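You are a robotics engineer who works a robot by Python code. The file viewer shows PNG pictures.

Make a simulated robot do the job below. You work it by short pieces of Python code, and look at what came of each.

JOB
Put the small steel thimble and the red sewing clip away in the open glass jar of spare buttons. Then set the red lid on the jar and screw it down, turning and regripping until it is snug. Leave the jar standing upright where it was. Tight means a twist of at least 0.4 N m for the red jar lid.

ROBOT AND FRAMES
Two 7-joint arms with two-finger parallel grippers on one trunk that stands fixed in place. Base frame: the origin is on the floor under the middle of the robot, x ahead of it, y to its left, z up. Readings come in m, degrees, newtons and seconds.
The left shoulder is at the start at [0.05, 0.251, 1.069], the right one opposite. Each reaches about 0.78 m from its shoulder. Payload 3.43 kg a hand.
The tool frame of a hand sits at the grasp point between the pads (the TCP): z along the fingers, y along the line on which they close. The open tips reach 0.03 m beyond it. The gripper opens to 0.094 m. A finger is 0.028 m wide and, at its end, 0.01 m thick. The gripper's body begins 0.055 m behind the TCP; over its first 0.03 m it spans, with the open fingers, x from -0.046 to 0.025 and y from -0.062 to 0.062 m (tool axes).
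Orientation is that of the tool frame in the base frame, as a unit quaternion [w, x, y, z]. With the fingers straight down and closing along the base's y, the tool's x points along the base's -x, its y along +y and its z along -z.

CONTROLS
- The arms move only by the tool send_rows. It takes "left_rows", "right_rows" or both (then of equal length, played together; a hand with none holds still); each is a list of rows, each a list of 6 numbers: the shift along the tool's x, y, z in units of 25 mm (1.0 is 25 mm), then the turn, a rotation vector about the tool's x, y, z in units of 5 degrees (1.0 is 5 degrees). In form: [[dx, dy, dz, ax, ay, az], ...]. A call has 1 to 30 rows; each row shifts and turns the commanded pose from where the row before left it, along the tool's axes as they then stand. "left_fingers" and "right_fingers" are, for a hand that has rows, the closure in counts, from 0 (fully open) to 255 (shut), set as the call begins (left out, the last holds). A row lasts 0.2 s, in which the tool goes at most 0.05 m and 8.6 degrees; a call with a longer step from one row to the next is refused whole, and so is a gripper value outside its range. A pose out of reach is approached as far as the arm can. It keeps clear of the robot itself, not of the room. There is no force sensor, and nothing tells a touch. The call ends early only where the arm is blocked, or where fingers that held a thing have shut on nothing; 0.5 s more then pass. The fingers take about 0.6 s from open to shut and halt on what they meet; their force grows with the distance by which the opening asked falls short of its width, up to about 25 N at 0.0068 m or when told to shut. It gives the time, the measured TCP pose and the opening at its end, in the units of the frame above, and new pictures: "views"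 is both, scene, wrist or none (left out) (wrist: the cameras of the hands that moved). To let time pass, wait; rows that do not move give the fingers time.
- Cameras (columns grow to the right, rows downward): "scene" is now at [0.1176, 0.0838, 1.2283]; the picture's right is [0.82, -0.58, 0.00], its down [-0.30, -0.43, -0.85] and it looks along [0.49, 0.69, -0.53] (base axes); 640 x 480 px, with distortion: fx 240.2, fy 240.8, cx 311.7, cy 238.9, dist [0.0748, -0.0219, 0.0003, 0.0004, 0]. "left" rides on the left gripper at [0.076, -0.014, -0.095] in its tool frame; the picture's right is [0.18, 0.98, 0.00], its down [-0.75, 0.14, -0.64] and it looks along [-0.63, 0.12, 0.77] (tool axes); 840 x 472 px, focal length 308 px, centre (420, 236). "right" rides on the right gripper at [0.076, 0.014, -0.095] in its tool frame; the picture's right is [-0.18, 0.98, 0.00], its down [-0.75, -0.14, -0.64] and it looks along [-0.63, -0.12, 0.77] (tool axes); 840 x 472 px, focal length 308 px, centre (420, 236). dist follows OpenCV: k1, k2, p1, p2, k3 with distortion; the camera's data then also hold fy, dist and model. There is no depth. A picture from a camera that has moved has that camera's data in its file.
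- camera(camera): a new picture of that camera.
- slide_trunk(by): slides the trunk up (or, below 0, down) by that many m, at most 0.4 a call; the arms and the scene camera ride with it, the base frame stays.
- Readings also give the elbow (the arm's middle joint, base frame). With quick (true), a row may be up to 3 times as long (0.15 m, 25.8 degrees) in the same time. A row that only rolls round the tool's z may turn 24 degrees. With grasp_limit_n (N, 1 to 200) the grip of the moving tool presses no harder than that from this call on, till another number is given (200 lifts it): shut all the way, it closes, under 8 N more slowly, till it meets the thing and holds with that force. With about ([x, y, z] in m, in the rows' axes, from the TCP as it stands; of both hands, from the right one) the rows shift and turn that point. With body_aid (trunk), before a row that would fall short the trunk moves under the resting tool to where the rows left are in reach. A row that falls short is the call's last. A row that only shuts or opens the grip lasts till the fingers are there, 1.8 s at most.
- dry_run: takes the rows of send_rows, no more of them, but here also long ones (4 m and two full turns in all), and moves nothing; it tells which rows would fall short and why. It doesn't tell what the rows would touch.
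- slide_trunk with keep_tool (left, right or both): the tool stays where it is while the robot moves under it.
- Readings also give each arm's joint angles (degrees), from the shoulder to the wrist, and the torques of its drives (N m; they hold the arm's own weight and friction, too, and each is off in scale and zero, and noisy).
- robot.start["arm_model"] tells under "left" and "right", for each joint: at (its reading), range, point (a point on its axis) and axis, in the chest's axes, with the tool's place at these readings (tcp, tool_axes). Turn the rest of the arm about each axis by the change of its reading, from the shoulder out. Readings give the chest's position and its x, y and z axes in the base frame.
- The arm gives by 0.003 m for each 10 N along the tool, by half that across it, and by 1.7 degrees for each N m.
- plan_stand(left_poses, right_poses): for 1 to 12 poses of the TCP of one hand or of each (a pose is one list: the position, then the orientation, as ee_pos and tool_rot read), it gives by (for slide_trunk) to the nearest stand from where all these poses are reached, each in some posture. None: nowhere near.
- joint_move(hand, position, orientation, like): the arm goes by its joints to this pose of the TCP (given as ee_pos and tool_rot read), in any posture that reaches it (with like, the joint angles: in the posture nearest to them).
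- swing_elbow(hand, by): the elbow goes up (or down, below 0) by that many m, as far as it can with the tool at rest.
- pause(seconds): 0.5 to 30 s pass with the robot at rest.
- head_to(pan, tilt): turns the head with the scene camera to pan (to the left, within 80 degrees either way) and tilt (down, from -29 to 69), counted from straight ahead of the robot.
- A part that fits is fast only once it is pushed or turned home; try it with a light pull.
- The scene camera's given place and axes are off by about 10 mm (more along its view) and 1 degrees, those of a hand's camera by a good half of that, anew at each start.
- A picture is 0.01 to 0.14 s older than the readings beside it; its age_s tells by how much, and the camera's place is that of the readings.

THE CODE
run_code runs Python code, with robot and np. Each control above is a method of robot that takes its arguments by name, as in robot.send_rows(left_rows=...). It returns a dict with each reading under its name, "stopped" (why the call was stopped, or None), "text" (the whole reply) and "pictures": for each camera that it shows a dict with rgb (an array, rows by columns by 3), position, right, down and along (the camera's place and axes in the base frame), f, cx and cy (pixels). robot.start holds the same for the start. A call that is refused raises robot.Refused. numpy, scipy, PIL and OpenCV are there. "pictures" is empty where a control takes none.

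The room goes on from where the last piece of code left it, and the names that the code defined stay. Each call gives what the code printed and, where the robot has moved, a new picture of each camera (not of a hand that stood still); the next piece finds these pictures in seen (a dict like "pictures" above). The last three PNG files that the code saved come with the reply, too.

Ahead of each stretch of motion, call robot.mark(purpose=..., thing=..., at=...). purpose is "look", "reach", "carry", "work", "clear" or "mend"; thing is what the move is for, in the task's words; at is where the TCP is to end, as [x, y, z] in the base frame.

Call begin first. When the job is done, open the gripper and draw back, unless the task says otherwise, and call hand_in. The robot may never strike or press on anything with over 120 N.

Request:
begin()

```text
The code runs in /workdir/runs/start0.
clock: 0.0
left_ee_pos: [0.3576, 0.3828, 1.142]
left_tool_rot: [0.0, 0.001, 1.0, 0.0]
left_opening: 0.0942
left_joint angles: [-7.6, 129.0, 29.3, 95.0, 131.2, -101.9, 22.5]
left_joint torques: [7.84, 9.09, 3.93, -3.36, 0.02, -0.23, 0.07]
left_elbow: [0.0922, 0.4752, 1.2611]
right_ee_pos: [0.4003, 0.0512, 1.0957]
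right_tool_rot: [0.0, 0.001, 1.0, -0.001]
right_opening: 0.0942
right_joint angles: [109.5, -5.7, -71.5, 66.5, -77.7, 112.2, -102.1]
right_joint torques: [13.59, 2.23, 5.67, -0.7, 0.08, 0.04, -0.06]
right_elbow: [0.3255, -0.2036, 1.1708]
trunk travel left (down, up): [-0.285, 0.147]
chest position: [0.0, 0.001, 1.0703]
chest axes: [[1.0, 0.0, 0.0], [0.0, 1.0, 0.0], [0.0, 0.0, 1.0]]
head pan, tilt: [54.7, 31.7]
at 0 s; pictures: scene, right, left
```

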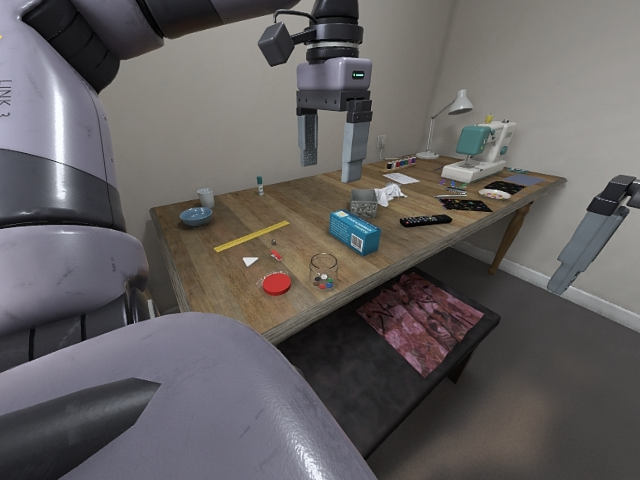

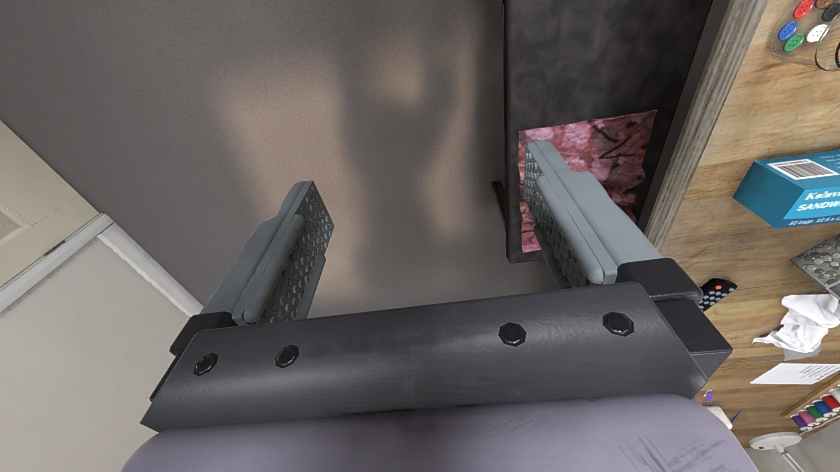

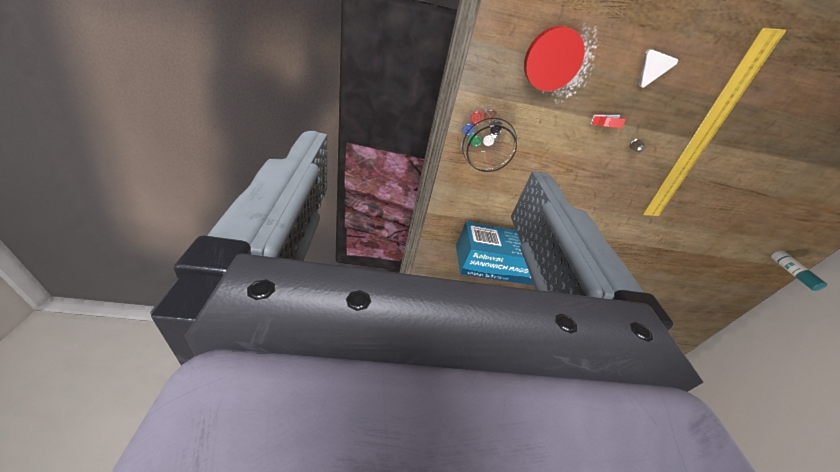

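```python
import numpy as np, cv2, json
from PIL import Image
S=robot.start
print(S.keys())
for k,v in S.items():
    if k not in('pictures','text'): print(k,v)
for n,p in S['pictures'].items():
    print(n,{k:(v if k!='rgb' else v.shape) for k,v in p.items()})
def crop(p,box,name,s=4):
    im=Image.fromarray(p['rgb'] if isinstance(p,dict) else p).crop(box)
    im=im.resize((im.width*s,im.height*s),Image.BICUBIC); im.save(name)
crop(S['pictures']['scene'],(200,190,400,330),'a.png',6)
crop(S['pictures']['left'],(440,0,720,200),'b.png',5)
crop(S['pictures']['right'],(700,0,840,120),'c.png',6)
```

```text
dict_keys(['stopped', 'text', 'clock', 'left_ee_pos', 'left_tool_rot', 'left_opening', 'left_joint angles', 'left_joint torques', 'left_elbow', 'right_ee_pos', 'right_tool_rot', 'right_opening', 'right_joint angles', 'right_joint torques', 'right_elbow', 'trunk travel left (down, up)', 'chest position', 'chest axes', 'head pan, tilt', 'pictures', 'arm_model'])
stopped None
clock 0.0
left_ee_pos [0.3576, 0.3828, 1.142]
left_tool_rot [0.0, 0.001, 1.0, 0.0]
left_opening 0.0942
left_joint angles [-7.6, 129.0, 29.3, 95.0, 131.2, -101.9, 22.5]
left_joint torques [7.84, 9.09, 3.93, -3.36, 0.02, -0.23, 0.07]
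left_elbow [0.0922, 0.4752, 1.2611]
right_ee_pos [0.4003, 0.0512, 1.0957]
right_tool_rot [0.0, 0.001, 1.0, -0.001]
right_opening 0.0942
right_joint angles [109.5, -5.7, -71.5, 66.5, -77.7, 112.2, -102.1]
right_joint torques [13.59, 2.23, 5.67, -0.7, 0.08, 0.04, -0.06]
right_elbow [0.3255, -0.2036, 1.1708]
trunk travel left (down, up) [-0.285, 0.147]
chest position [0.0, 0.001, 1.0703]
chest axes [[1.0, 0.0, 0.0], [0.0, 1.0, 0.0], [0.0, 0.0, 1.0]]
head pan, tilt [54.7, 31.7]
arm_model {'left': {'at': [-7.59, 129.0, 29.3, 95.05, 131.2, -101.89, 22.55], 'range': [[-66.0, 170.0], [-23.0, 147.0], [-147.0, 147.0], [2.0, 144.0], [-164.0, 164.0], [-115.0, 115.0], [-172.0, 172.0]], 'point': [[0.05, 0.1867, 0.0], [0.05, 0.2511, 0.0], [0.0574, 0.3205, 0.0557], [0.093, 0.4763, 0.1909], [0.1796, 0.4566, 0.2228], [0.3566, 0.3831, 0.2631], [0.3566, 0.3831, 0.2081]], 'axis': [[0.0, -1.0, 0.0], [0.9912, 0.0, -0.132], [-0.0831, -0.7772, -0.6238], [0.3956, 0.5488, -0.7364], [-0.9038, 0.3752, -0.2059], [-0.3834, -0.9236, 0.0001], [0.0001, 0.0001, 1.0]], 'slides': [False, False, False, False, False, False, False], 'tcp': [0.3566, 0.3831, 0.0731], 'tool_axes': [[-1.0, -0.0001, 0.0001], [-0.0001, 1.0, -0.0001], [-0.0001, -0.0001, -1.0]]}, 'right': {'at': [109.49, -5.68, -71.45, 66.52, -77.67, 112.25, -102.13], 'range': [[-66.0, 170.0], [-23.0, 147.0], [-147.0, 147.0], [2.0, 144.0], [-164.0, 164.0], [-115.0, 115.0], [-172.0, 172.0]], 'point': [[0.05, -0.1867, 0.0], [0.05, -0.2511, 0.0], [0.1338, -0.2423, 0.0296], [0.3253, -0.2028, 0.1042], [0.362, -0.1251, 0.143], [0.4002, 0.0521, 0.2172], [0.4002, 0.0521, 0.1622]], 'axis': [[0.0, -1.0, 0.0], [0.3337, 0.0, -0.9427], [0.9381, 0.0991, 0.332], [-0.2866, -0.3166, 0.9042], [0.1951, 0.9048, 0.3786], [-0.9775, 0.2108, 0.0001], [-0.0001, 0.0, -1.0]], 'slides':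 [False, False, False, False, False, False, False], 'tcp': [0.4002, 0.0521, 0.0272], 'tool_axes': [[-1.0, 0.0007, 0.0001], [0.0007, 1.0, 0.0], [-0.0001, 0.0, -1.0]]}}
scene {'position': array([0.1176, 0.0838, 1.2283]), 'right': array([ 0.8166, -0.5771,  0.    ]), 'down': array([-0.3036, -0.4296, -0.8505]), 'along': array([ 0.4908,  0.6945, -0.526 ]), 'f': 240.2, 'cx': 311.7, 'cy': 238.9, 'fy': 240.8, 'dist': array([ 0.0748, -0.0219,  0.0003,  0.0004,  0.    ]), 'model': 'radial', 'age_s': 0.094, 'rgb': (480, 640, 3)}
right {'position': array([0.3236, 0.0682, 1.1904]), 'right': array([0.1849, 0.9828, 0.0011]), 'down': array([ 0.754 , -0.1426,  0.6413]), 'along': array([ 0.6304, -0.1177, -0.7673]), 'f': 307.9, 'cx': 420.0, 'cy': 236.0, 'age_s': 0.093, 'rgb': (472, 840, 3)}
left {'position': array([0.2798, 0.3695, 1.2371]), 'right': array([-1.840e-01,  9.829e-01, -8.000e-04]), 'down': array([0.7548, 0.1418, 0.6405]), 'along': array([ 0.6296,  0.1173, -0.768 ]), 'f': 307.9, 'cx': 420.0, 'cy': 236.0, 'age_s': 0.087, 'rgb': (472, 840, 3)}
at 0 s; pictures: a.png, b.png, c.png
```

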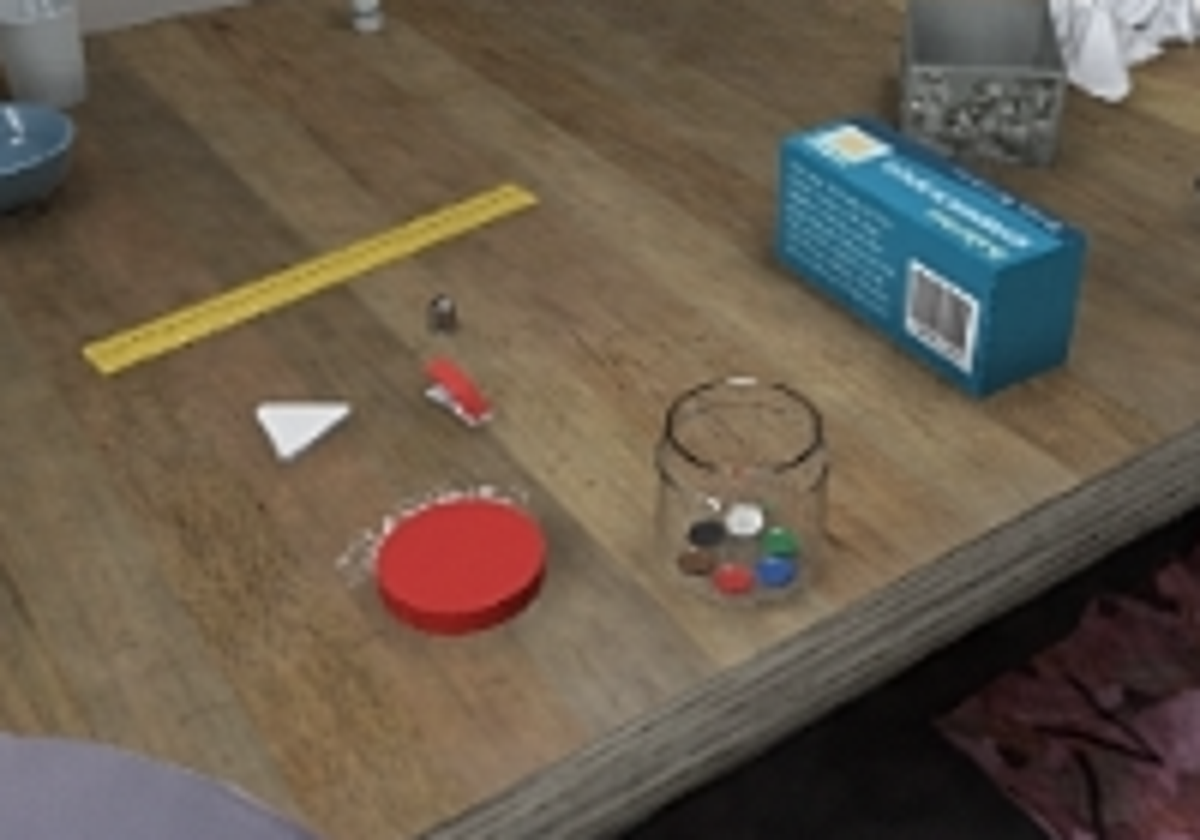

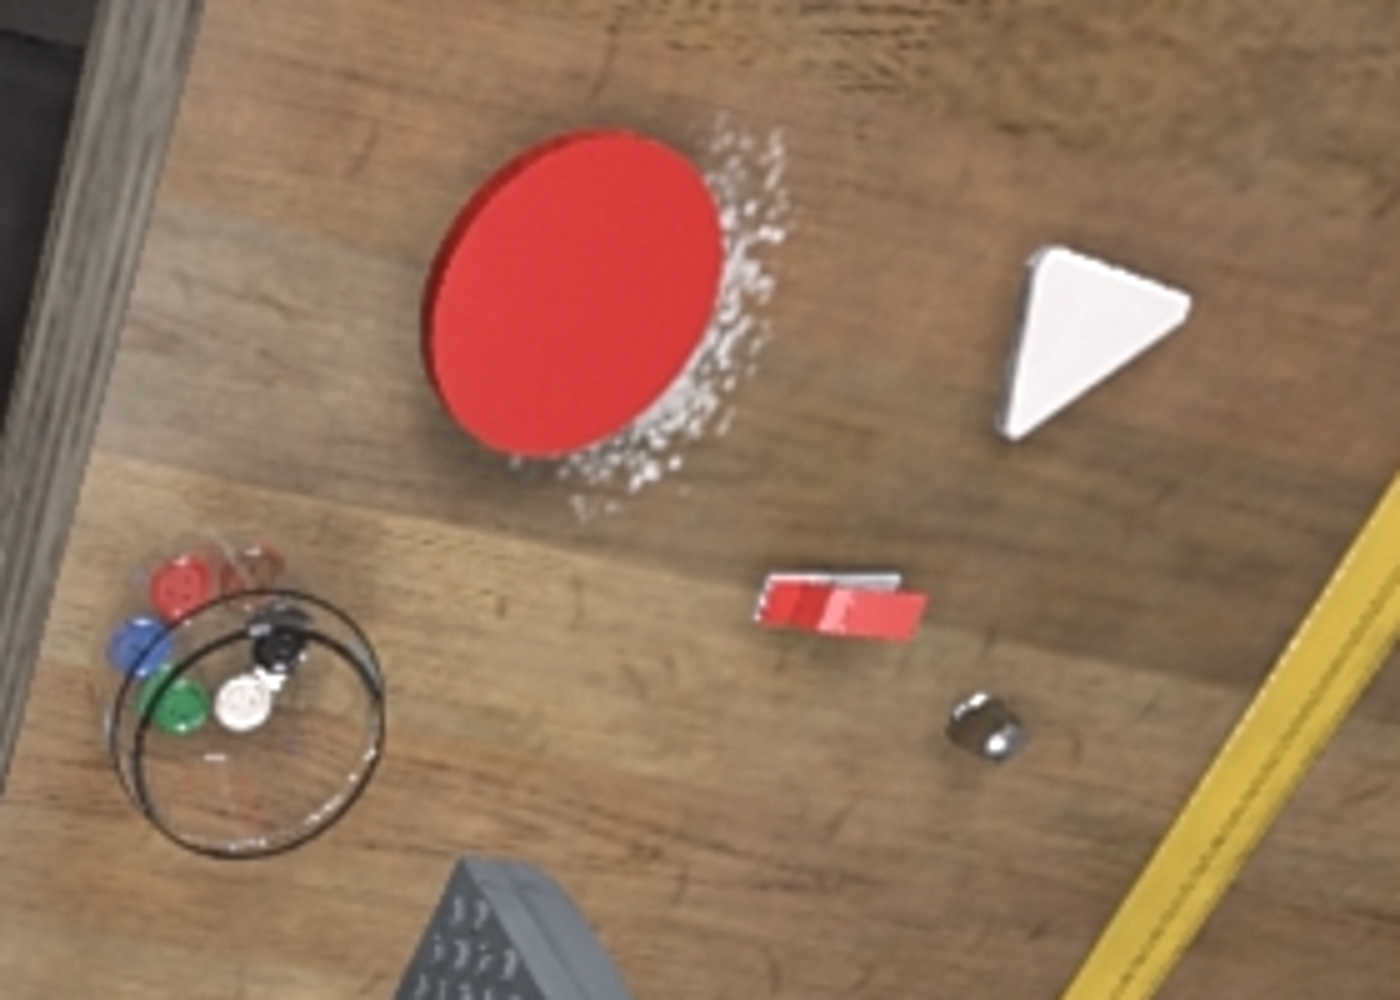

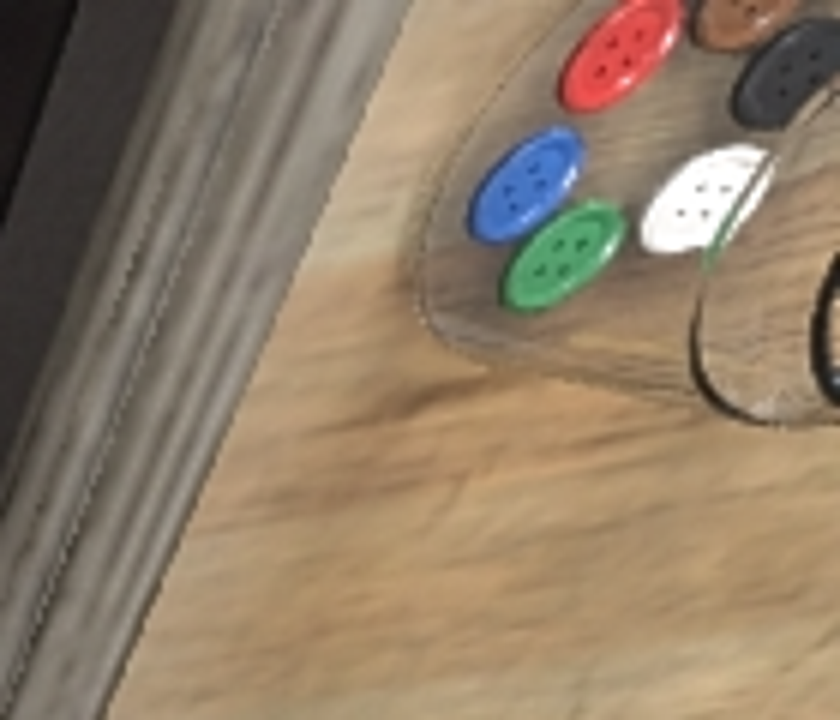

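```python
from scipy.spatial.transform import Rotation as Rot
from scipy.optimize import least_squares
def ray(p,u,v):
    if 'dist' in p and p['dist'] is not None:
        K=np.array([[p['f'],0,p['cx']],[0,p.get('fy',p['f']),p['cy']],[0,0,1]])
        x,y=cv2.undistortPoints(np.array([[[u,v]]],float),K,np.array(p['dist'],float))[0,0]
    else:
        x,y=(u-p['cx'])/p['f'],(v-p['cy'])/p['f']
    d=x*p['right']+y*p['down']+p['along']
    return np.array(p['position']),d/np.linalg.norm(d)
def proj(p,X):
    X=np.atleast_2d(X)-p['position']
    z=X@p['along'];x=X@p['right']/z;y=X@p['down']/z
    if 'dist' in p and p['dist'] is not None:
        k1,k2,p1,p2,k3=p['dist'];r2=x*x+y*y;c=1+k1*r2+k2*r2*r2+k3*r2**3
        x,y=x*c+2*p1*x*y+p2*(r2+2*x*x),y*c+p1*(r2+2*y*y)+2*p2*x*y
    return np.stack([x*p['f']+p['cx'],y*p.get('fy',p['f'])+p['cy']],-1)
def tri(*obs):
    A=np.zeros((3,3));b=np.zeros(3);rs=[]
    for p,u,v in obs:
        o,d=ray(p,u,v);M=np.eye(3)-np.outer(d,d);A+=M;b+=M@o;rs.append((o,M))
    X=np.linalg.solve(A,b)
    return X.round(4),[round(np.linalg.norm(M@(X-o)),4) for o,M in rs]
def onz(p,u,v,z):
    o,d=ray(p,u,v);return o+d*(z-o[2])/d[2]
P0=S['pictures'];sc,L,R=P0['scene'],P0['left'],P0['right']
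def s(u,v):return (sc,200+u/6-.5,190+v/6-.5)
def l(u,v):return (L,440+u/5-.5,v/5-.5)
def r(u,v):return (R,700+u/6-.5,v/6-.5)
pts={'red':[s(733,578),l(182,585),r(622,52)],'blue':[s(776,571),l(142,647),r(526,184)],'green':[s(779,542),l(177,703),r(563,256)],'white':[s(744,520),l(243,701),r(704,199)],
'lid':[s(462,555),l(579,295)],'thimble':[s(443,312),l(987,727)],'tri1':[s(256,407),l(1190,303)],'tri2':[s(351,407),l(1011,436)],'tri3':[s(285,459),l(1045,250)],
'clipT':[s(437,362),l(920,617)],'clipF':[s(483,415),l(764,601)],'rim':[s(744,426),l(259,742)]}
for k,o in pts.items():
    print(k,tri(*o))
    if len(o)==3: print('   LR',tri(*o[1:]),'SL',tri(*o[:2]),'SR',tri(o[0],o[2]))
```

```text
red (array([0.425 , 0.4788, 0.7674]), [np.float64(0.0046), np.float64(0.0053), np.float64(0.0022)])
   LR (array([0.4238, 0.4816, 0.7657]), [np.float64(0.0033), np.float64(0.0033)]) SL (array([0.4247, 0.4788, 0.7657]), [np.float64(0.0048), np.float64(0.0048)]) SR (array([0.4243, 0.4714, 0.7748]), [np.float64(0.0018), np.float64(0.0018)])
blue (array([0.4449, 0.4723, 0.767 ]), [np.float64(0.005), np.float64(0.0049), np.float64(0.0026)])
   LR (array([0.4436, 0.4748, 0.7667]), [np.float64(0.0029), np.float64(0.0029)]) SL (array([0.4459, 0.473 , 0.7629]), [np.float64(0.0046), np.float64(0.0046)]) SR (array([0.4429, 0.4637, 0.7759]), [np.float64(0.0025), np.float64(0.0025)])
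green (array([0.4606, 0.489 , 0.7644]), [np.float64(0.0047), np.float64(0.0044), np.float64(0.0023)])
   LR (array([0.4594, 0.4913, 0.764 ]), [np.float64(0.0026), np.float64(0.0026)]) SL (array([0.4619, 0.4899, 0.7604]), [np.float64(0.0043), np.float64(0.0043)]) SR (array([0.4581, 0.48  , 0.7734]), [np.float64(0.0022), np.float64(0.0022)])
white (array([0.4549, 0.5087, 0.7667]), [np.float64(0.0044), np.float64(0.0041), np.float64(0.0017)])
   LR (array([0.4538, 0.5112, 0.7657]), [np.float64(0.0021), np.float64(0.0021)]) SL (array([0.4561, 0.5097, 0.7633]), [np.float64(0.004), np.float64(0.004)]) SR (array([0.4521, 0.4991, 0.7757]), [np.float64(0.0018), np.float64(0.0018)])
lid (array([0.329 , 0.559 , 0.7717]), [np.float64(0.0032), np.float64(0.0032)])
thimble (array([0.4108, 0.7289, 0.7875]), [np.float64(0.0015), np.float64(0.0015)])
tri1 (array([0.2974, 0.7209, 0.7733]), [np.float64(0.0007), np.float64(0.0007)])
tri2 (array([0.3372, 0.6943, 0.7726]), [np.float64(0.0012), np.float64(0.0012)])
tri3 (array([0.2944, 0.6787, 0.767 ]), [np.float64(0.0001), np.float64(0.0001)])
clipT (array([0.3858, 0.6903, 0.7845]), [np.float64(0.0024), np.float64(0.0024)])
clipF (array([0.3935, 0.6539, 0.7673]), [np.float64(0.0017), np.float64(0.0017)])
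rim (array([0.4414, 0.4957, 0.8349]), [np.float64(0.0053), np.float64(0.0053)])
at 0 s; pictures: none, as the robot has not moved
```

```python
AM=S['arm_model']
def fk(hand,q,chest=(0,0.001,1.0703),full=False):
    m=AM[hand];Rm=np.eye(3);t=np.zeros(3);ps=[];ax=[]
    for i in range(7):
        p=np.array(m['point'][i]);a=np.array(m['axis'][i]);a=a/np.linalg.norm(a)
        ps.append(Rm@p+t+chest);ax.append(Rm@a)
        Ri=Rot.from_rotvec(a*np.radians(q[i]-m['at'][i])).as_matrix()
        t=t+Rm@(p-Ri@p);Rm=Rm@Ri
    pos=Rm@np.array(m['tcp'])+t+chest;Rt=Rm@np.array(m['tool_axes']).T
    return (pos,Rt,np.array(ps),np.array(ax)) if full else (pos,Rt)
def q2R(q):return Rot.from_quat([q[1],q[2],q[3],q[0]]).as_matrix()
def R2q(M):
    q=Rot.from_matrix(M).as_quat();return [float(q[3]),float(q[0]),float(q[1]),float(q[2])]
R0=np.diag([-1.,1,-1])
def ori(yaw,lean=0):
    # lean>0: fingers point outward (along heading yaw)
    return Rot.from_euler('z',yaw,degrees=True).as_matrix()@Rot.from_euler('y',-lean,degrees=True).as_matrix()@R0
def pose(p,M):return [float(x) for x in p]+R2q(M)
print(ori(90,20).round(2))
for nm,ps in {'thimble0':[pose([.416,.742,.79],ori(70,0))],'thimble15':[pose([.416,.742,.79],ori(70,15))],'thimble25':[pose([.416,.742,.79],ori(70,25))],'clip0':[pose([.39,.675,.79],ori(100,0))],'clip15':[pose([.39,.675,.79],ori(100,15))],'jar':[pose([.44,.5,.85],ori(0,0))]}.items():
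    print(nm,robot.plan_stand(left_poses=ps)['text'])
print('right',robot.plan_stand(right_poses=[pose([.44,.48,.8],ori(80,90))])['text'])
crop(sc,(270,40,390,200),'a.png',6)
crop(sc,(530,160,640,310),'b.png',6)
for z in (.75,.76):
    print(z,'edge',[onz(L,u,v,z).round(3) for u,v in((480,0),(440,158),(413,272))],[onz(R,u,v,z).round(3) for u,v in((768,0),(718,118),(662,245))],[onz(sc,u,v,z).round(3) for u,v in((262,333),(400,261),(567,178),(150,208),(190,310))])
```

```text
[[-0.   -1.    0.  ]
 [-0.94  0.    0.34]
 [-0.34  0.   -0.94]]
thimble0 by: None
thimble15 by: None
thimble25 by: -0.1
clip0 by: -0.1
clip15 by: -0.1
jar by: 0.0
right by: None
0.75 edge [array([0.286, 0.447, 0.75 ]), array([0.503, 0.446, 0.75 ]), array([0.787, 0.448, 0.75 ])] [array([0.415, 0.454, 0.75 ]), array([0.55 , 0.455, 0.75 ]), array([0.793, 0.451, 0.75 ])] [array([0.234, 0.446, 0.75 ]), array([0.72 , 0.437, 0.75 ]), array([2.176, 0.406, 0.75 ]), array([0.111, 1.367, 0.75 ]), array([0.116, 0.615, 0.75 ])]
0.76 edge [array([0.286, 0.445, 0.76 ]), array([0.498, 0.444, 0.76 ]), array([0.777, 0.446, 0.76 ])] [array([0.413, 0.445, 0.76 ]), array([0.545, 0.446, 0.76 ]), array([0.783, 0.443, 0.76 ])] [array([0.231, 0.438, 0.76 ]), array([0.708, 0.43 , 0.76 ]), array([2.133, 0.399, 0.76 ]), array([0.111, 1.34 , 0.76 ]), array([0.117, 0.604, 0.76 ])]
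at 0 s; pictures: scene, a.png, b.png
```

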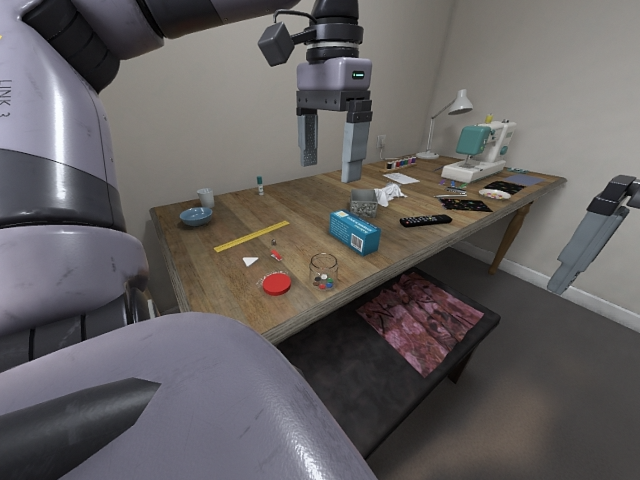

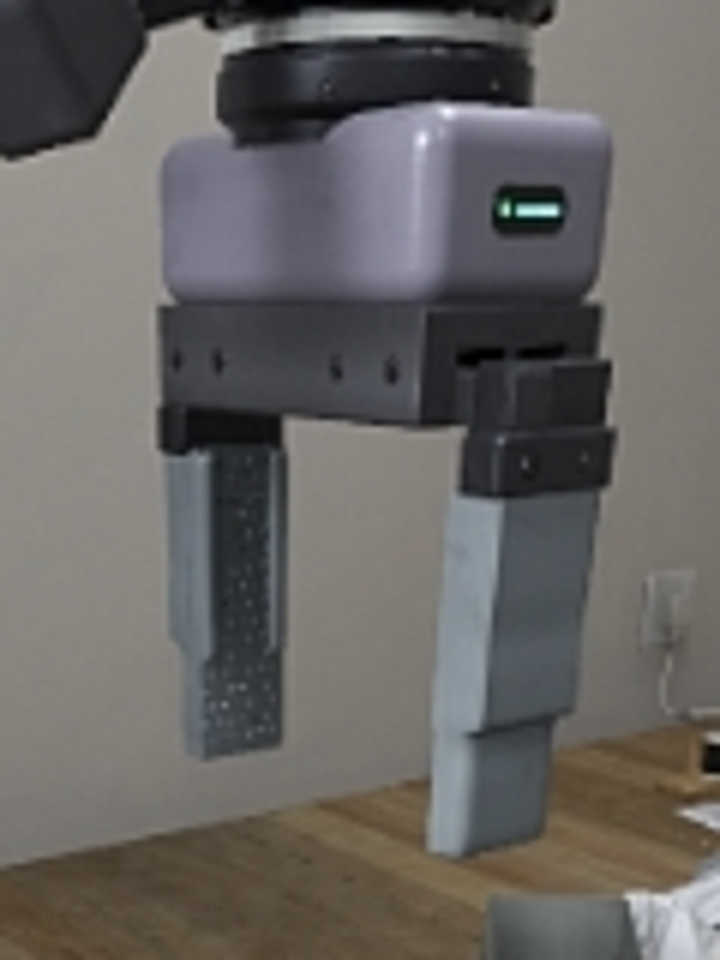

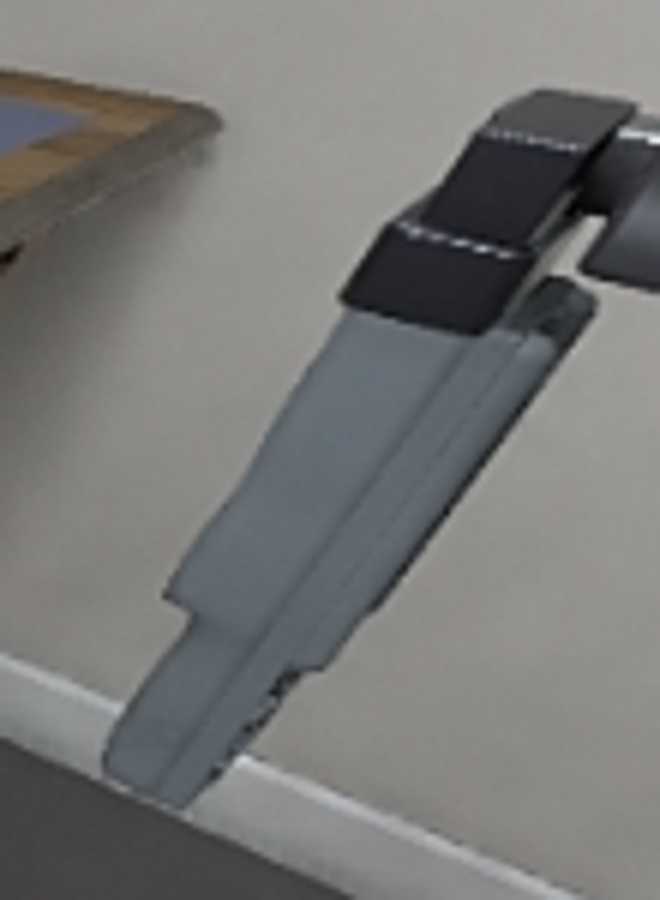

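```python
np.set_printoptions(precision=4,suppress=True,linewidth=160)
def circ(P):
    P=np.array(P)[:,:2];A=np.c_[2*P,np.ones(len(P))];x=np.linalg.lstsq(A,(P**2).sum(1),rcond=None)[0];r_=np.sqrt(x[2]+x[0]**2+x[1]**2)
    return x[:2],round(2*r_,4),round(np.std(np.linalg.norm(P-x[:2],axis=1)),4)
print('lid',circ([onz(*l(u,v),.775) for u,v in[(615,134),(725,250),(680,380),(530,458),(433,345),(480,205)]]))
print('rim',circ([onz(*l(u,v),.835) for u,v in[(280,624),(384,720),(340,820),(240,860),(135,760),(185,655)]]))
print('clip base',[onz(*l(u,v),.762) for u,v in[(768,575),(899,575),(754,620)]])
print('clip top',[onz(*l(u,v),.778) for u,v in[(927,594),(913,640)]])
print('thimble',onz(*l(977,720),.761),onz(*l(1003,740),.778), onz(*s(443,324),.761))
print('box',[onz(*s(u,v),.76) for u,v in[(778,262),(978,397),(1066,365)]])
print('jar base', onz(*s(742,562),.76))
def ik(hand,p,M,q0,chest=(0,0.001,1.0703),w=1e-4,qref=None):
    lo,hi=np.array(AM[hand]['range']).T
    qref=np.array(q0) if qref is None else qref
    def f(q):
        pp,MM=fk(hand,q,chest)
        return np.r_[(pp-p)*10,Rot.from_matrix(MM@M.T).as_rotvec(),w*(q-qref)]
    r_=least_squares(f,np.clip(q0,lo+1.01,hi-1.01),bounds=(lo+1,hi-1))
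    return r_.x,np.linalg.norm(r_.fun[:3])/10,np.degrees(np.linalg.norm(r_.fun[3:6]))
q0=np.array(S['left_joint angles'])
for cz in (1.07,1.02,.97):
  for nm,p,M in[('th20',[.416,.742,.79],ori(70,20)),('th25',[.416,.742,.79],ori(70,25)),('th25b',[.412,.73,.79],ori(60,25)),('clip',[.39,.675,.79],ori(100,0)),('clip10',[.39,.67,.79],ori(100,10)),('jar',[.44,.5,.85],ori(60,0)),('lid',[.33,.56,.79],ori(90,0))]:
    q,e,a=ik('left',np.array(p),M,q0,(0,.001,cz));print(cz,nm,q.round(0),round(e,4),round(a,1),fk('left',q,(0,.001,cz),True)[2][3])
```

```text
lid (array([0.3283, 0.5597]), np.float64(0.0753), np.float64(0.0004))
rim (array([0.4382, 0.4984]), np.float64(0.0683), np.float64(0.0003))
clip base [array([0.386 , 0.6551, 0.762 ]), array([0.3787, 0.694 , 0.762 ]), array([0.3993, 0.6582, 0.762 ])]
clip top [array([0.3788, 0.6944, 0.778 ]), array([0.3919, 0.6985, 0.778 ])]
thimble [0.4158 0.7464 0.761 ] [0.4153 0.745  0.778 ] [0.4234 0.7546 0.761 ]
box [array([0.6337, 0.6975, 0.76  ]), array([0.6314, 0.5186, 0.76  ]), array([0.6948, 0.5122, 0.76  ])]
jar base [0.4431 0.4878 0.76  ]
1.07 th20 [ 42.  63. -24.  43.  48. -74.  40.] 0.0 0.0 [0.1578 0.5146 0.9781]
1.07 th25 [ 35.  65. -21.  51.  46. -72.  46.] 0.0 0.0 [0.1404 0.5192 0.9726]
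1.07 th25b [ 25.  69. -16.  58.  53. -69.  39.] 0.0 0.0 [0.1158 0.5275 0.9762]
1.07 clip [ 39.  65. -20.  49.  62. -92.  71.] 0.0 0.0 [0.1471 0.5189 0.9782]
1.07 clip10 [-59. 118.   8.  61. 124. -54.  80.] 0.0 0.0 [0.182  0.5136 1.1266]
1.07 jar [-45. 124.  14.  84. 122. -60.  63.] 0.0 0.0 [0.1854 0.4958 1.1762]
1.07 lid [-23. 113. -18.  95. 115. -48.  86.] 0.0 0.0 [0.1114 0.5278 1.1659]
1.02 th20 [-61. 116.  15.  48. 121. -51.  43.] 0.0 0.0 [0.179  0.5165 1.0696]
1.02 th25 [-55. 115.  11.  55. 111. -46.  52.] 0.0 0.0 [0.1682 0.5199 1.0776]
1.02 th25b [-47. 110.  10.  62. 104. -45.  46.] 0.0 0.0 [0.141  0.5304 1.0771]
1.02 clip [-55. 115.  12.  52. 132. -67.  68.] 0.0 0.0 [0.1678 0.5197 1.0794]
1.02 clip10 [-47. 116.   6.  63. 118. -61.  82.] 0.0 0.0 [0.1616 0.5179 1.0966]
1.02 jar [-38. 124.  14.  84. 122. -67.  63.] 0.0 0.0 [0.1703 0.4959 1.143 ]
1.02 lid [-15. 121. -24.  97. 123. -51.  82.] 0.0 0.0 [0.1049 0.5127 1.1545]
0.97 th20 [-51. 116.  13.  49. 116. -58.  43.] 0.0 0.0 [0.1664 0.5178 1.0398]
0.97 th25 [-45. 114.  10.  56. 106. -54.  52.] 0.0 0.0 [0.1527 0.522  1.0451]
0.97 th25b [-36. 109.   8.  63. 100. -53.  45.] 0.0 0.0 [0.1248 0.5325 1.0394]
0.97 clip [-45. 115.  11.  53. 128. -74.  70.] 0.0 0.0 [0.1562 0.5198 1.048 ]
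0.97 clip10 [-38. 116.   5.  64. 116. -68.  81.] 0.0 0.0 [0.1473 0.5183 1.0633]
0.97 jar [-32. 125.  14.  82. 124. -74.  62.] 0.0 0.0 [0.1597 0.4922 1.1091]
0.97 lid [ -8. 125. -26.  97. 126. -57.  80.] 0.0 0.0 [0.089  0.5021 1.1281]
at 0 s; pictures: none, as the robot has not moved
```

```python
from scipy.spatial.transform import Slerp
from scipy.ndimage import gaussian_filter1d
st={h:(np.array(S[h+'_ee_pos']),q2R(S[h+'_tool_rot'])) for h in('left','right')}
cmd={h:(st[h][0].copy(),st[h][1].copy()) for h in st}
LOG=[];last=S
def path(start,wps,v=0.04,w=7.0,smooth=0.06,n=None,ease=True):
    P=[start[0]]+[np.array(x[0],float) for x in wps];Ms=[start[1]]+[x[1] for x in wps]
    d=[max(np.linalg.norm(P[i+1]-P[i])/v,np.degrees(Rot.from_matrix(Ms[i].T@Ms[i+1]).magnitude())/w,1e-3) for i in range(len(wps))]
    T=np.r_[0,np.cumsum(d)];N=400;tt=np.linspace(0,T[-1],N);tt[-1]=T[-1]
    X=np.stack([np.interp(tt,T,np.array(P)[:,k]) for k in range(3)],1)
    if len(wps)>1 and smooth:
        E=np.r_[2*X[0]-X[:0:-1],X,2*X[-1]-X[-2::-1]];X=gaussian_filter1d(E,smooth*N,axis=0)[N-1:2*N-1]
    sl=Slerp(T,Rot.from_matrix(Ms))
    if n is None:n=int(np.ceil(T[-1]+(1.0 if ease and T[-1]>1 else 0)))
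    wt=np.ones(n)
    if ease and n>2:wt[0]=wt[-1]=.5
    ss=np.clip(np.cumsum(wt)/wt.sum()*T[-1],0,T[-1])
    return [(np.array([np.interp(x,tt,X[:,k]) for k in range(3)]),sl(x).as_matrix()) for x in ss]
def torows(start,ps):
    rows=[];p,M=start
    for p2,M2 in ps:
        rows.append([float(x) for x in np.r_[M.T@(p2-p)/.025,np.degrees(Rot.from_matrix(M.T@M2).as_rotvec())/5]]);p,M=p2,M2
    return rows
def upd(res,tag=''):
    global last
    last=res
    for h in('left','right'):
        if h+'_ee_pos' in res: st[h]=(np.array(res[h+'_ee_pos']),q2R(res[h+'_tool_rot']))
    LOG.append((tag,res,dict(st),dict(cmd)))
def rep(h='left'):
    e=np.degrees(Rot.from_matrix(st[h][1]@cmd[h][1].T).as_rotvec())
    print(h,'t',last.get('clock'),'stop',last['stopped'],'pos',st[h][0],'err mm',((st[h][0]-cmd[h][0])*1000).round(1),'rot err',e.round(2),'open',last.get(h+'_opening'));print('  q',last.get(h+'_joint angles'),'tau',last.get(h+'_joint torques'),'chest',last.get('chest position'),'elbow',last.get(h+'_elbow'))
def go(h,wps,fingers=None,views=None,tag='',dry=False,extra={},ps=None,**kw):
    if ps is None: ps=path(cmd[h],wps,**kw)
    rows=torows(cmd[h],ps)
    if dry:
        print(len(rows),robot.dry_run(**{h+'_rows':rows})['text']);return
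    a={h+'_rows':rows,**extra}
    if fingers is not None:a[h+'_fingers']=int(fingers)
    if views:a['views']=views
    res=robot.send_rows(**a);cmd[h]=ps[-1];upd(res,tag);rep(h)
    if res['stopped']:print(res['text'])
    return res
def cnt(w):return int(round(255*(1-w/.0942)))
def tip(p,M,d=.03):return (np.array(p)-d*M[:,2],M)
TH=np.array([.416,.746,.76])
for yaw,lean in((55,15),(55,20),(55,25),(75,22)):
    M=ori(yaw,lean);print(yaw,lean)
    go('left',[tip(TH+[0,0,.006]-.09*M[:,2],M),tip(TH+[0,0,.006],M)],dry=True)
```

```text
55 15
14 left hand would fall short: row 14 (row 14: joint 1 at its end (1 is at the shoulder); short by 0.011 m and 0.0 degrees; another posture of the arm reaches the last pose; with body_aid the robot looks for a place from which the rows are in reach)
55 20
14 every row is in reach
55 25
14 every row is in reach
75 22
15 every row is in reach
at 0 s; pictures: scene
```

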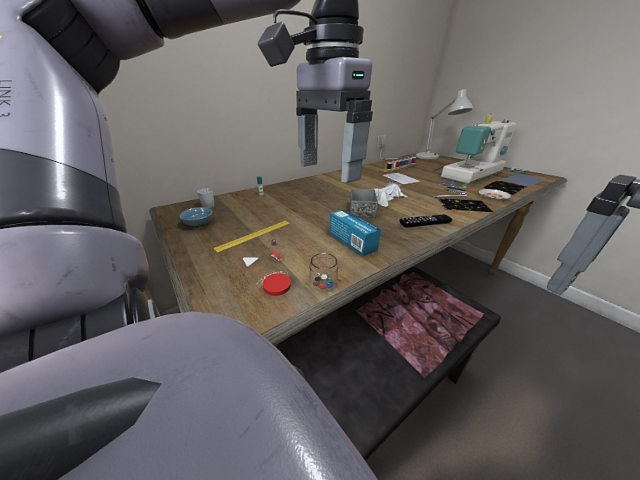

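```python
MT=ori(60,22)
pre=tip(TH+[0,0,.006]-.075*MT[:,2],MT)
robot.mark(purpose='reach',thing='small steel thimble',at=[float(x) for x in tip(TH+[0,0,.006],MT)[0]])
f=.5
mid=(cmd['left'][0]*(1-f)+pre[0]*f,Slerp([0,1],Rot.from_matrix([cmd['left'][1],MT]))(f).as_matrix())
res=go('left',[mid],fingers=cnt(.05),views='both',tag='mid1')
V1=res['pictures']
crop(V1['left'],(0,0,840,472),'a.png',2)
```

```text
left t 1.9 stop None pos [0.3762 0.546  1.0038] err mm [-0.8 -1.4  1.1] rot err [-0.08 -0.05  0.28] open 0.0493
  q [4.7, 105.7, 3.7, 96.6, 97.8, -89.3, 36.8] tau [6.42, 14.17, 4.98, -1.95, -0.15, -0.12, 0.02] chest [0.0, 0.001, 1.0703] elbow [0.0612, 0.5335, 1.152]
at 2 s; pictures: scene, left, a.png
```

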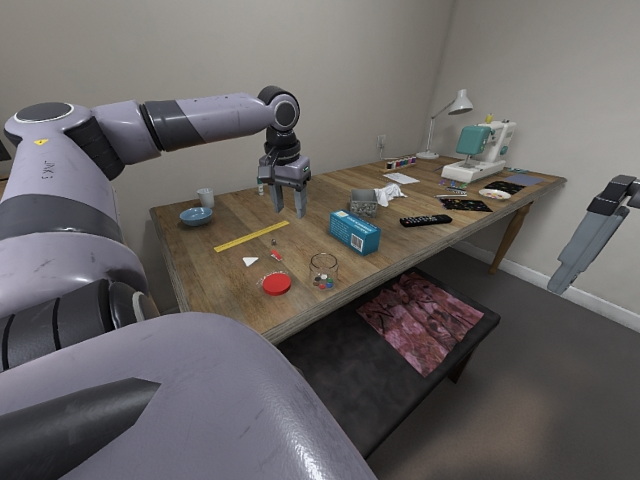

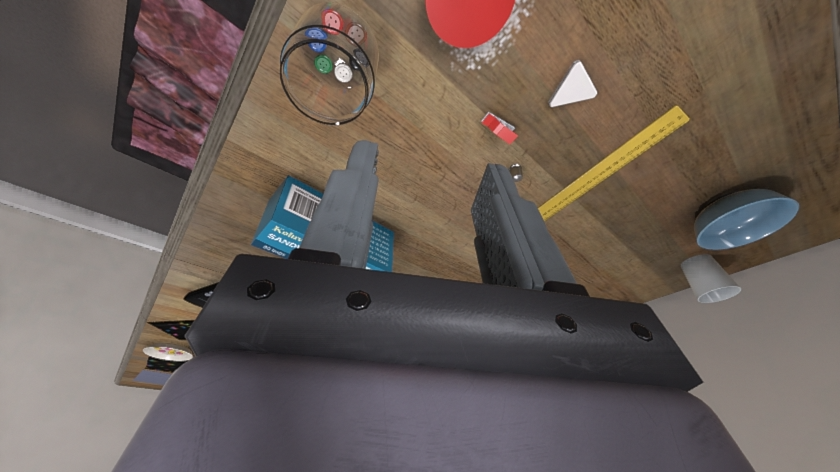

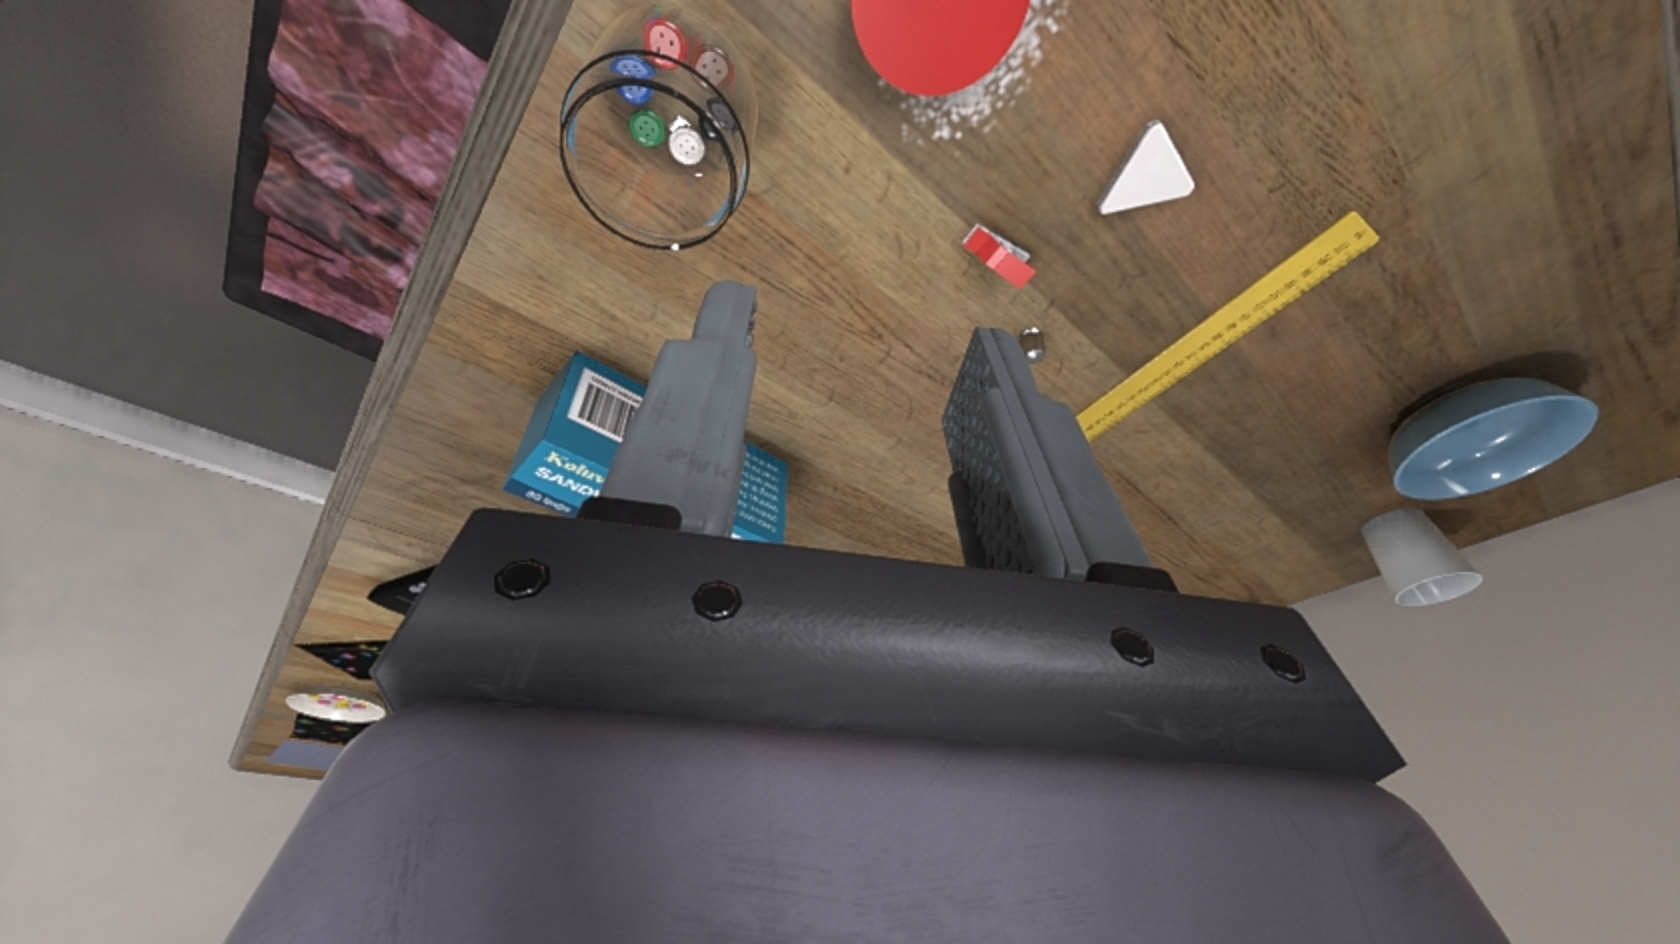

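```python
L1=V1['left']
def h2(p,u,v):return (p,u/2-.5,v/2-.5)
for k,a,b in[('red',l(182,585),(664,43)),('green',l(177,703),(647,128)),('white',l(243,701),(687,147)),('thimble',l(987,727),(1032,343)),('tri2',l(1011,436),(1100,212)),('clipT',l(920,617),(1028,280))]:
    print(k,tri(a,h2(L1,*b)))
X=tri(l(987,727),h2(L1,1032,343))[0]
assert np.linalg.norm(X-TH-[0,0,.009])<.025
res=go('left',[pre],views='both',tag='pre1')
V2=res['pictures'];L2=V2['left']
crop(L2,(0,0,840,472),'a.png',2)
```

```text
red (array([0.4288, 0.4873, 0.7412]), [np.float64(0.0011), np.float64(0.0011)])
green (array([0.4673, 0.498 , 0.7411]), [np.float64(0.0022), np.float64(0.0022)])
white (array([0.4609, 0.5181, 0.7448]), [np.float64(0.0019), np.float64(0.0019)])
thimble (array([0.4103, 0.7325, 0.7848]), [np.float64(0.0004), np.float64(0.0004)])
tri2 (array([0.3741, 0.9152, 0.4597]), [np.float64(0.0008), np.float64(0.0008)])
clipT (array([0.379 , 0.6778, 0.806 ]), [np.float64(0.0011), np.float64(0.0011)])
left t 3.8 stop None pos [0.3944 0.7114 0.8628] err mm [-1.9 -0.5 -0.6] rot err [ 0.   -0.1   0.01] open 0.0493
  q [-32.5, 102.3, 10.6, 69.1, 91.3, -57.6, 48.3] tau [8.32, 14.0, 4.34, -2.2, -0.24, 0.26, 0.04] chest [0.0, 0.001, 1.0705] elbow [0.1018, 0.5406, 1.1138]
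at 4 s; pictures: scene, left, a.png
```

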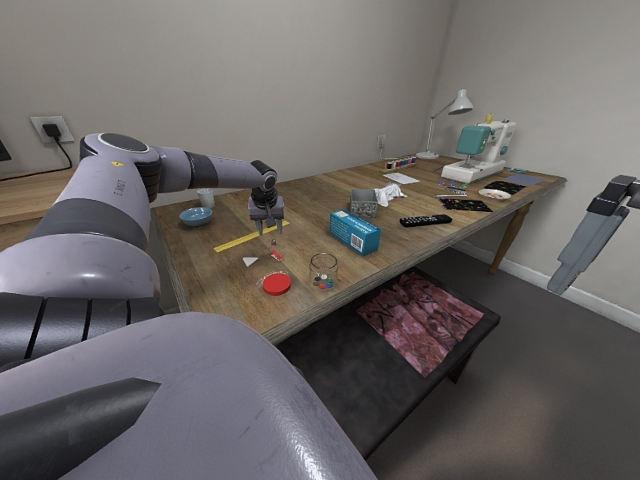

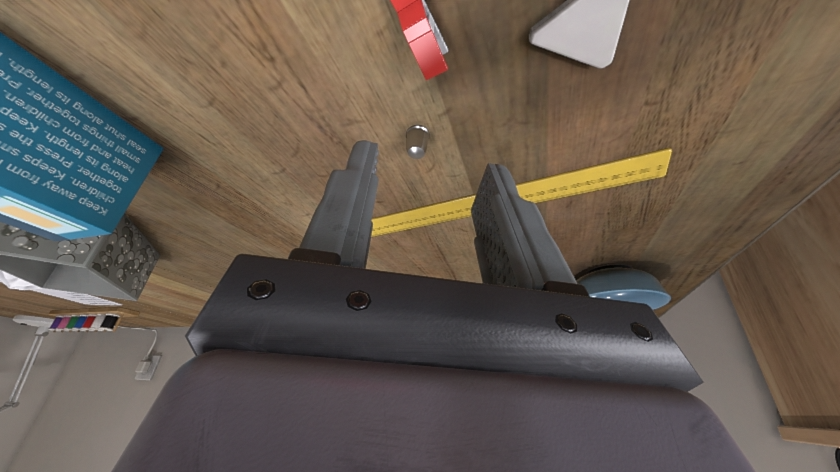

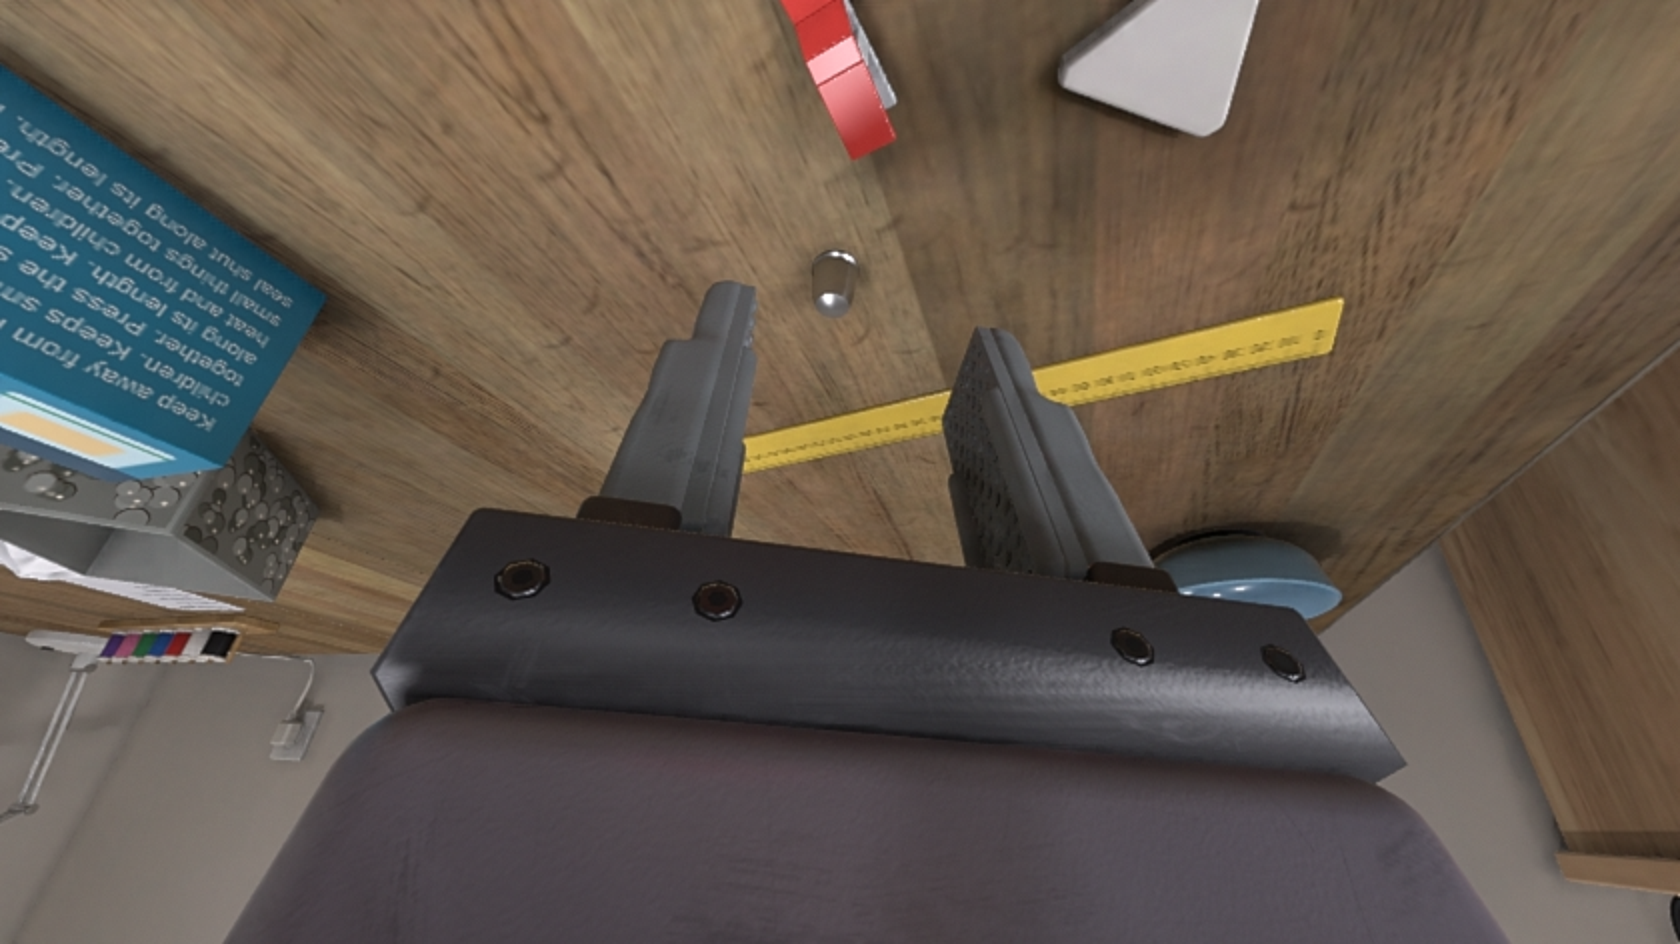

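```python
def mount(p,T):
    C=np.stack([p['right'],p['down'],p['along']],1)
    return T[1].T@(p['position']-T[0]),T[1].T@C
T0=(np.array(S['left_ee_pos']),q2R(S['left_tool_rot']))
VW=[(L,T0),(L1,LOG[0][2]['left']),(L2,LOG[1][2]['left'])]
for p,T in VW:
    m=mount(p,T);print(m[0],Rot.from_matrix(m[1]).as_rotvec(),p['age_s'])
def corr(p,T,x,dT=np.zeros(6)):
    C=np.stack([p['right'],p['down'],p['along']],1)
    mp,mR=mount(p,T)
    Rt=Rot.from_rotvec(dT[3:]).as_matrix()@T[1]
    C2=Rt@Rot.from_rotvec(x[3:6]).as_matrix()@mR
    q=dict(p);q['position']=T[0]+dT[:3]+Rt@(mp+x[:3]);q['right'],q['down'],q['along']=C2.T
    if len(x)>6:q['f']=p['f']*(1+x[6])
    return q
GX0,GY0,GS,GN=.15,.45,.001,600
def handmask(op):
    m=np.full((472,840),255,np.uint8)
    cv2.fillPoly(m,[np.array([(140,300),(190,230),(480,270),(670,290),(720,390),(800,472),(100,472)])],0)
    mp,mR=mount(L,T0);pc=dict(position=mp,right=mR[:,0],down=mR[:,1],along=mR[:,2],f=307.9,cx=420,cy=236)
    for sg in(1,-1):
        B=np.array([[x,sg*(op/2+y),z] for x in(-.02,.02) for y in(-.008,.021) for z in(-.05,.038)])
        cv2.fillConvexPoly(m,cv2.convexHull(proj(pc,B).astype(np.int32)),0)
    return m
def ortho(p,z,mask=None):
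    xs=GX0+GS*np.arange(GN);ys=GY0+GS*np.arange(GN)
    XX,YY=np.meshgrid(xs,ys);X=np.c_[XX.ravel(),YY.ravel(),np.full(GN*GN,z)]
    uv=proj(p,X);uv[(X-p['position'])@p['along']<.02]=-9
    uv=uv.reshape(GN,GN,2).astype(np.float32)
    im=cv2.remap(p['rgb'],uv[...,0],uv[...,1],cv2.INTER_CUBIC)
    if mask is None:mask=np.full(p['rgb'].shape[:2],255,np.uint8)
    mk=cv2.remap(mask,uv[...,0],uv[...,1],cv2.INTER_NEAREST)
    return im,mk
OPS=[.094,.049,.049]
O=[ortho(p,.76,handmask(o)) for (p,T),o in zip(VW,OPS)]
Image.fromarray(np.hstack([(im*(0.4+0.6*(mk[...,None]>0))).astype(np.uint8)[::-1] for im,mk in O])).save('a.png')
crop(L2,(330,110,530,250),'b.png',7)
crop(L,(260,110,600,250),'c.png',5)
```

```text
[ 0.0778 -0.0135 -0.0951] [-0.5783 -0.4802  1.3236] 0.087
[ 0.0772 -0.0144 -0.0945] [-0.578  -0.4798  1.3267] 0.086
[ 0.077  -0.0144 -0.0949] [-0.5811 -0.4789  1.3261] 0.078
at 4 s; pictures: a.png, b.png, c.png
```

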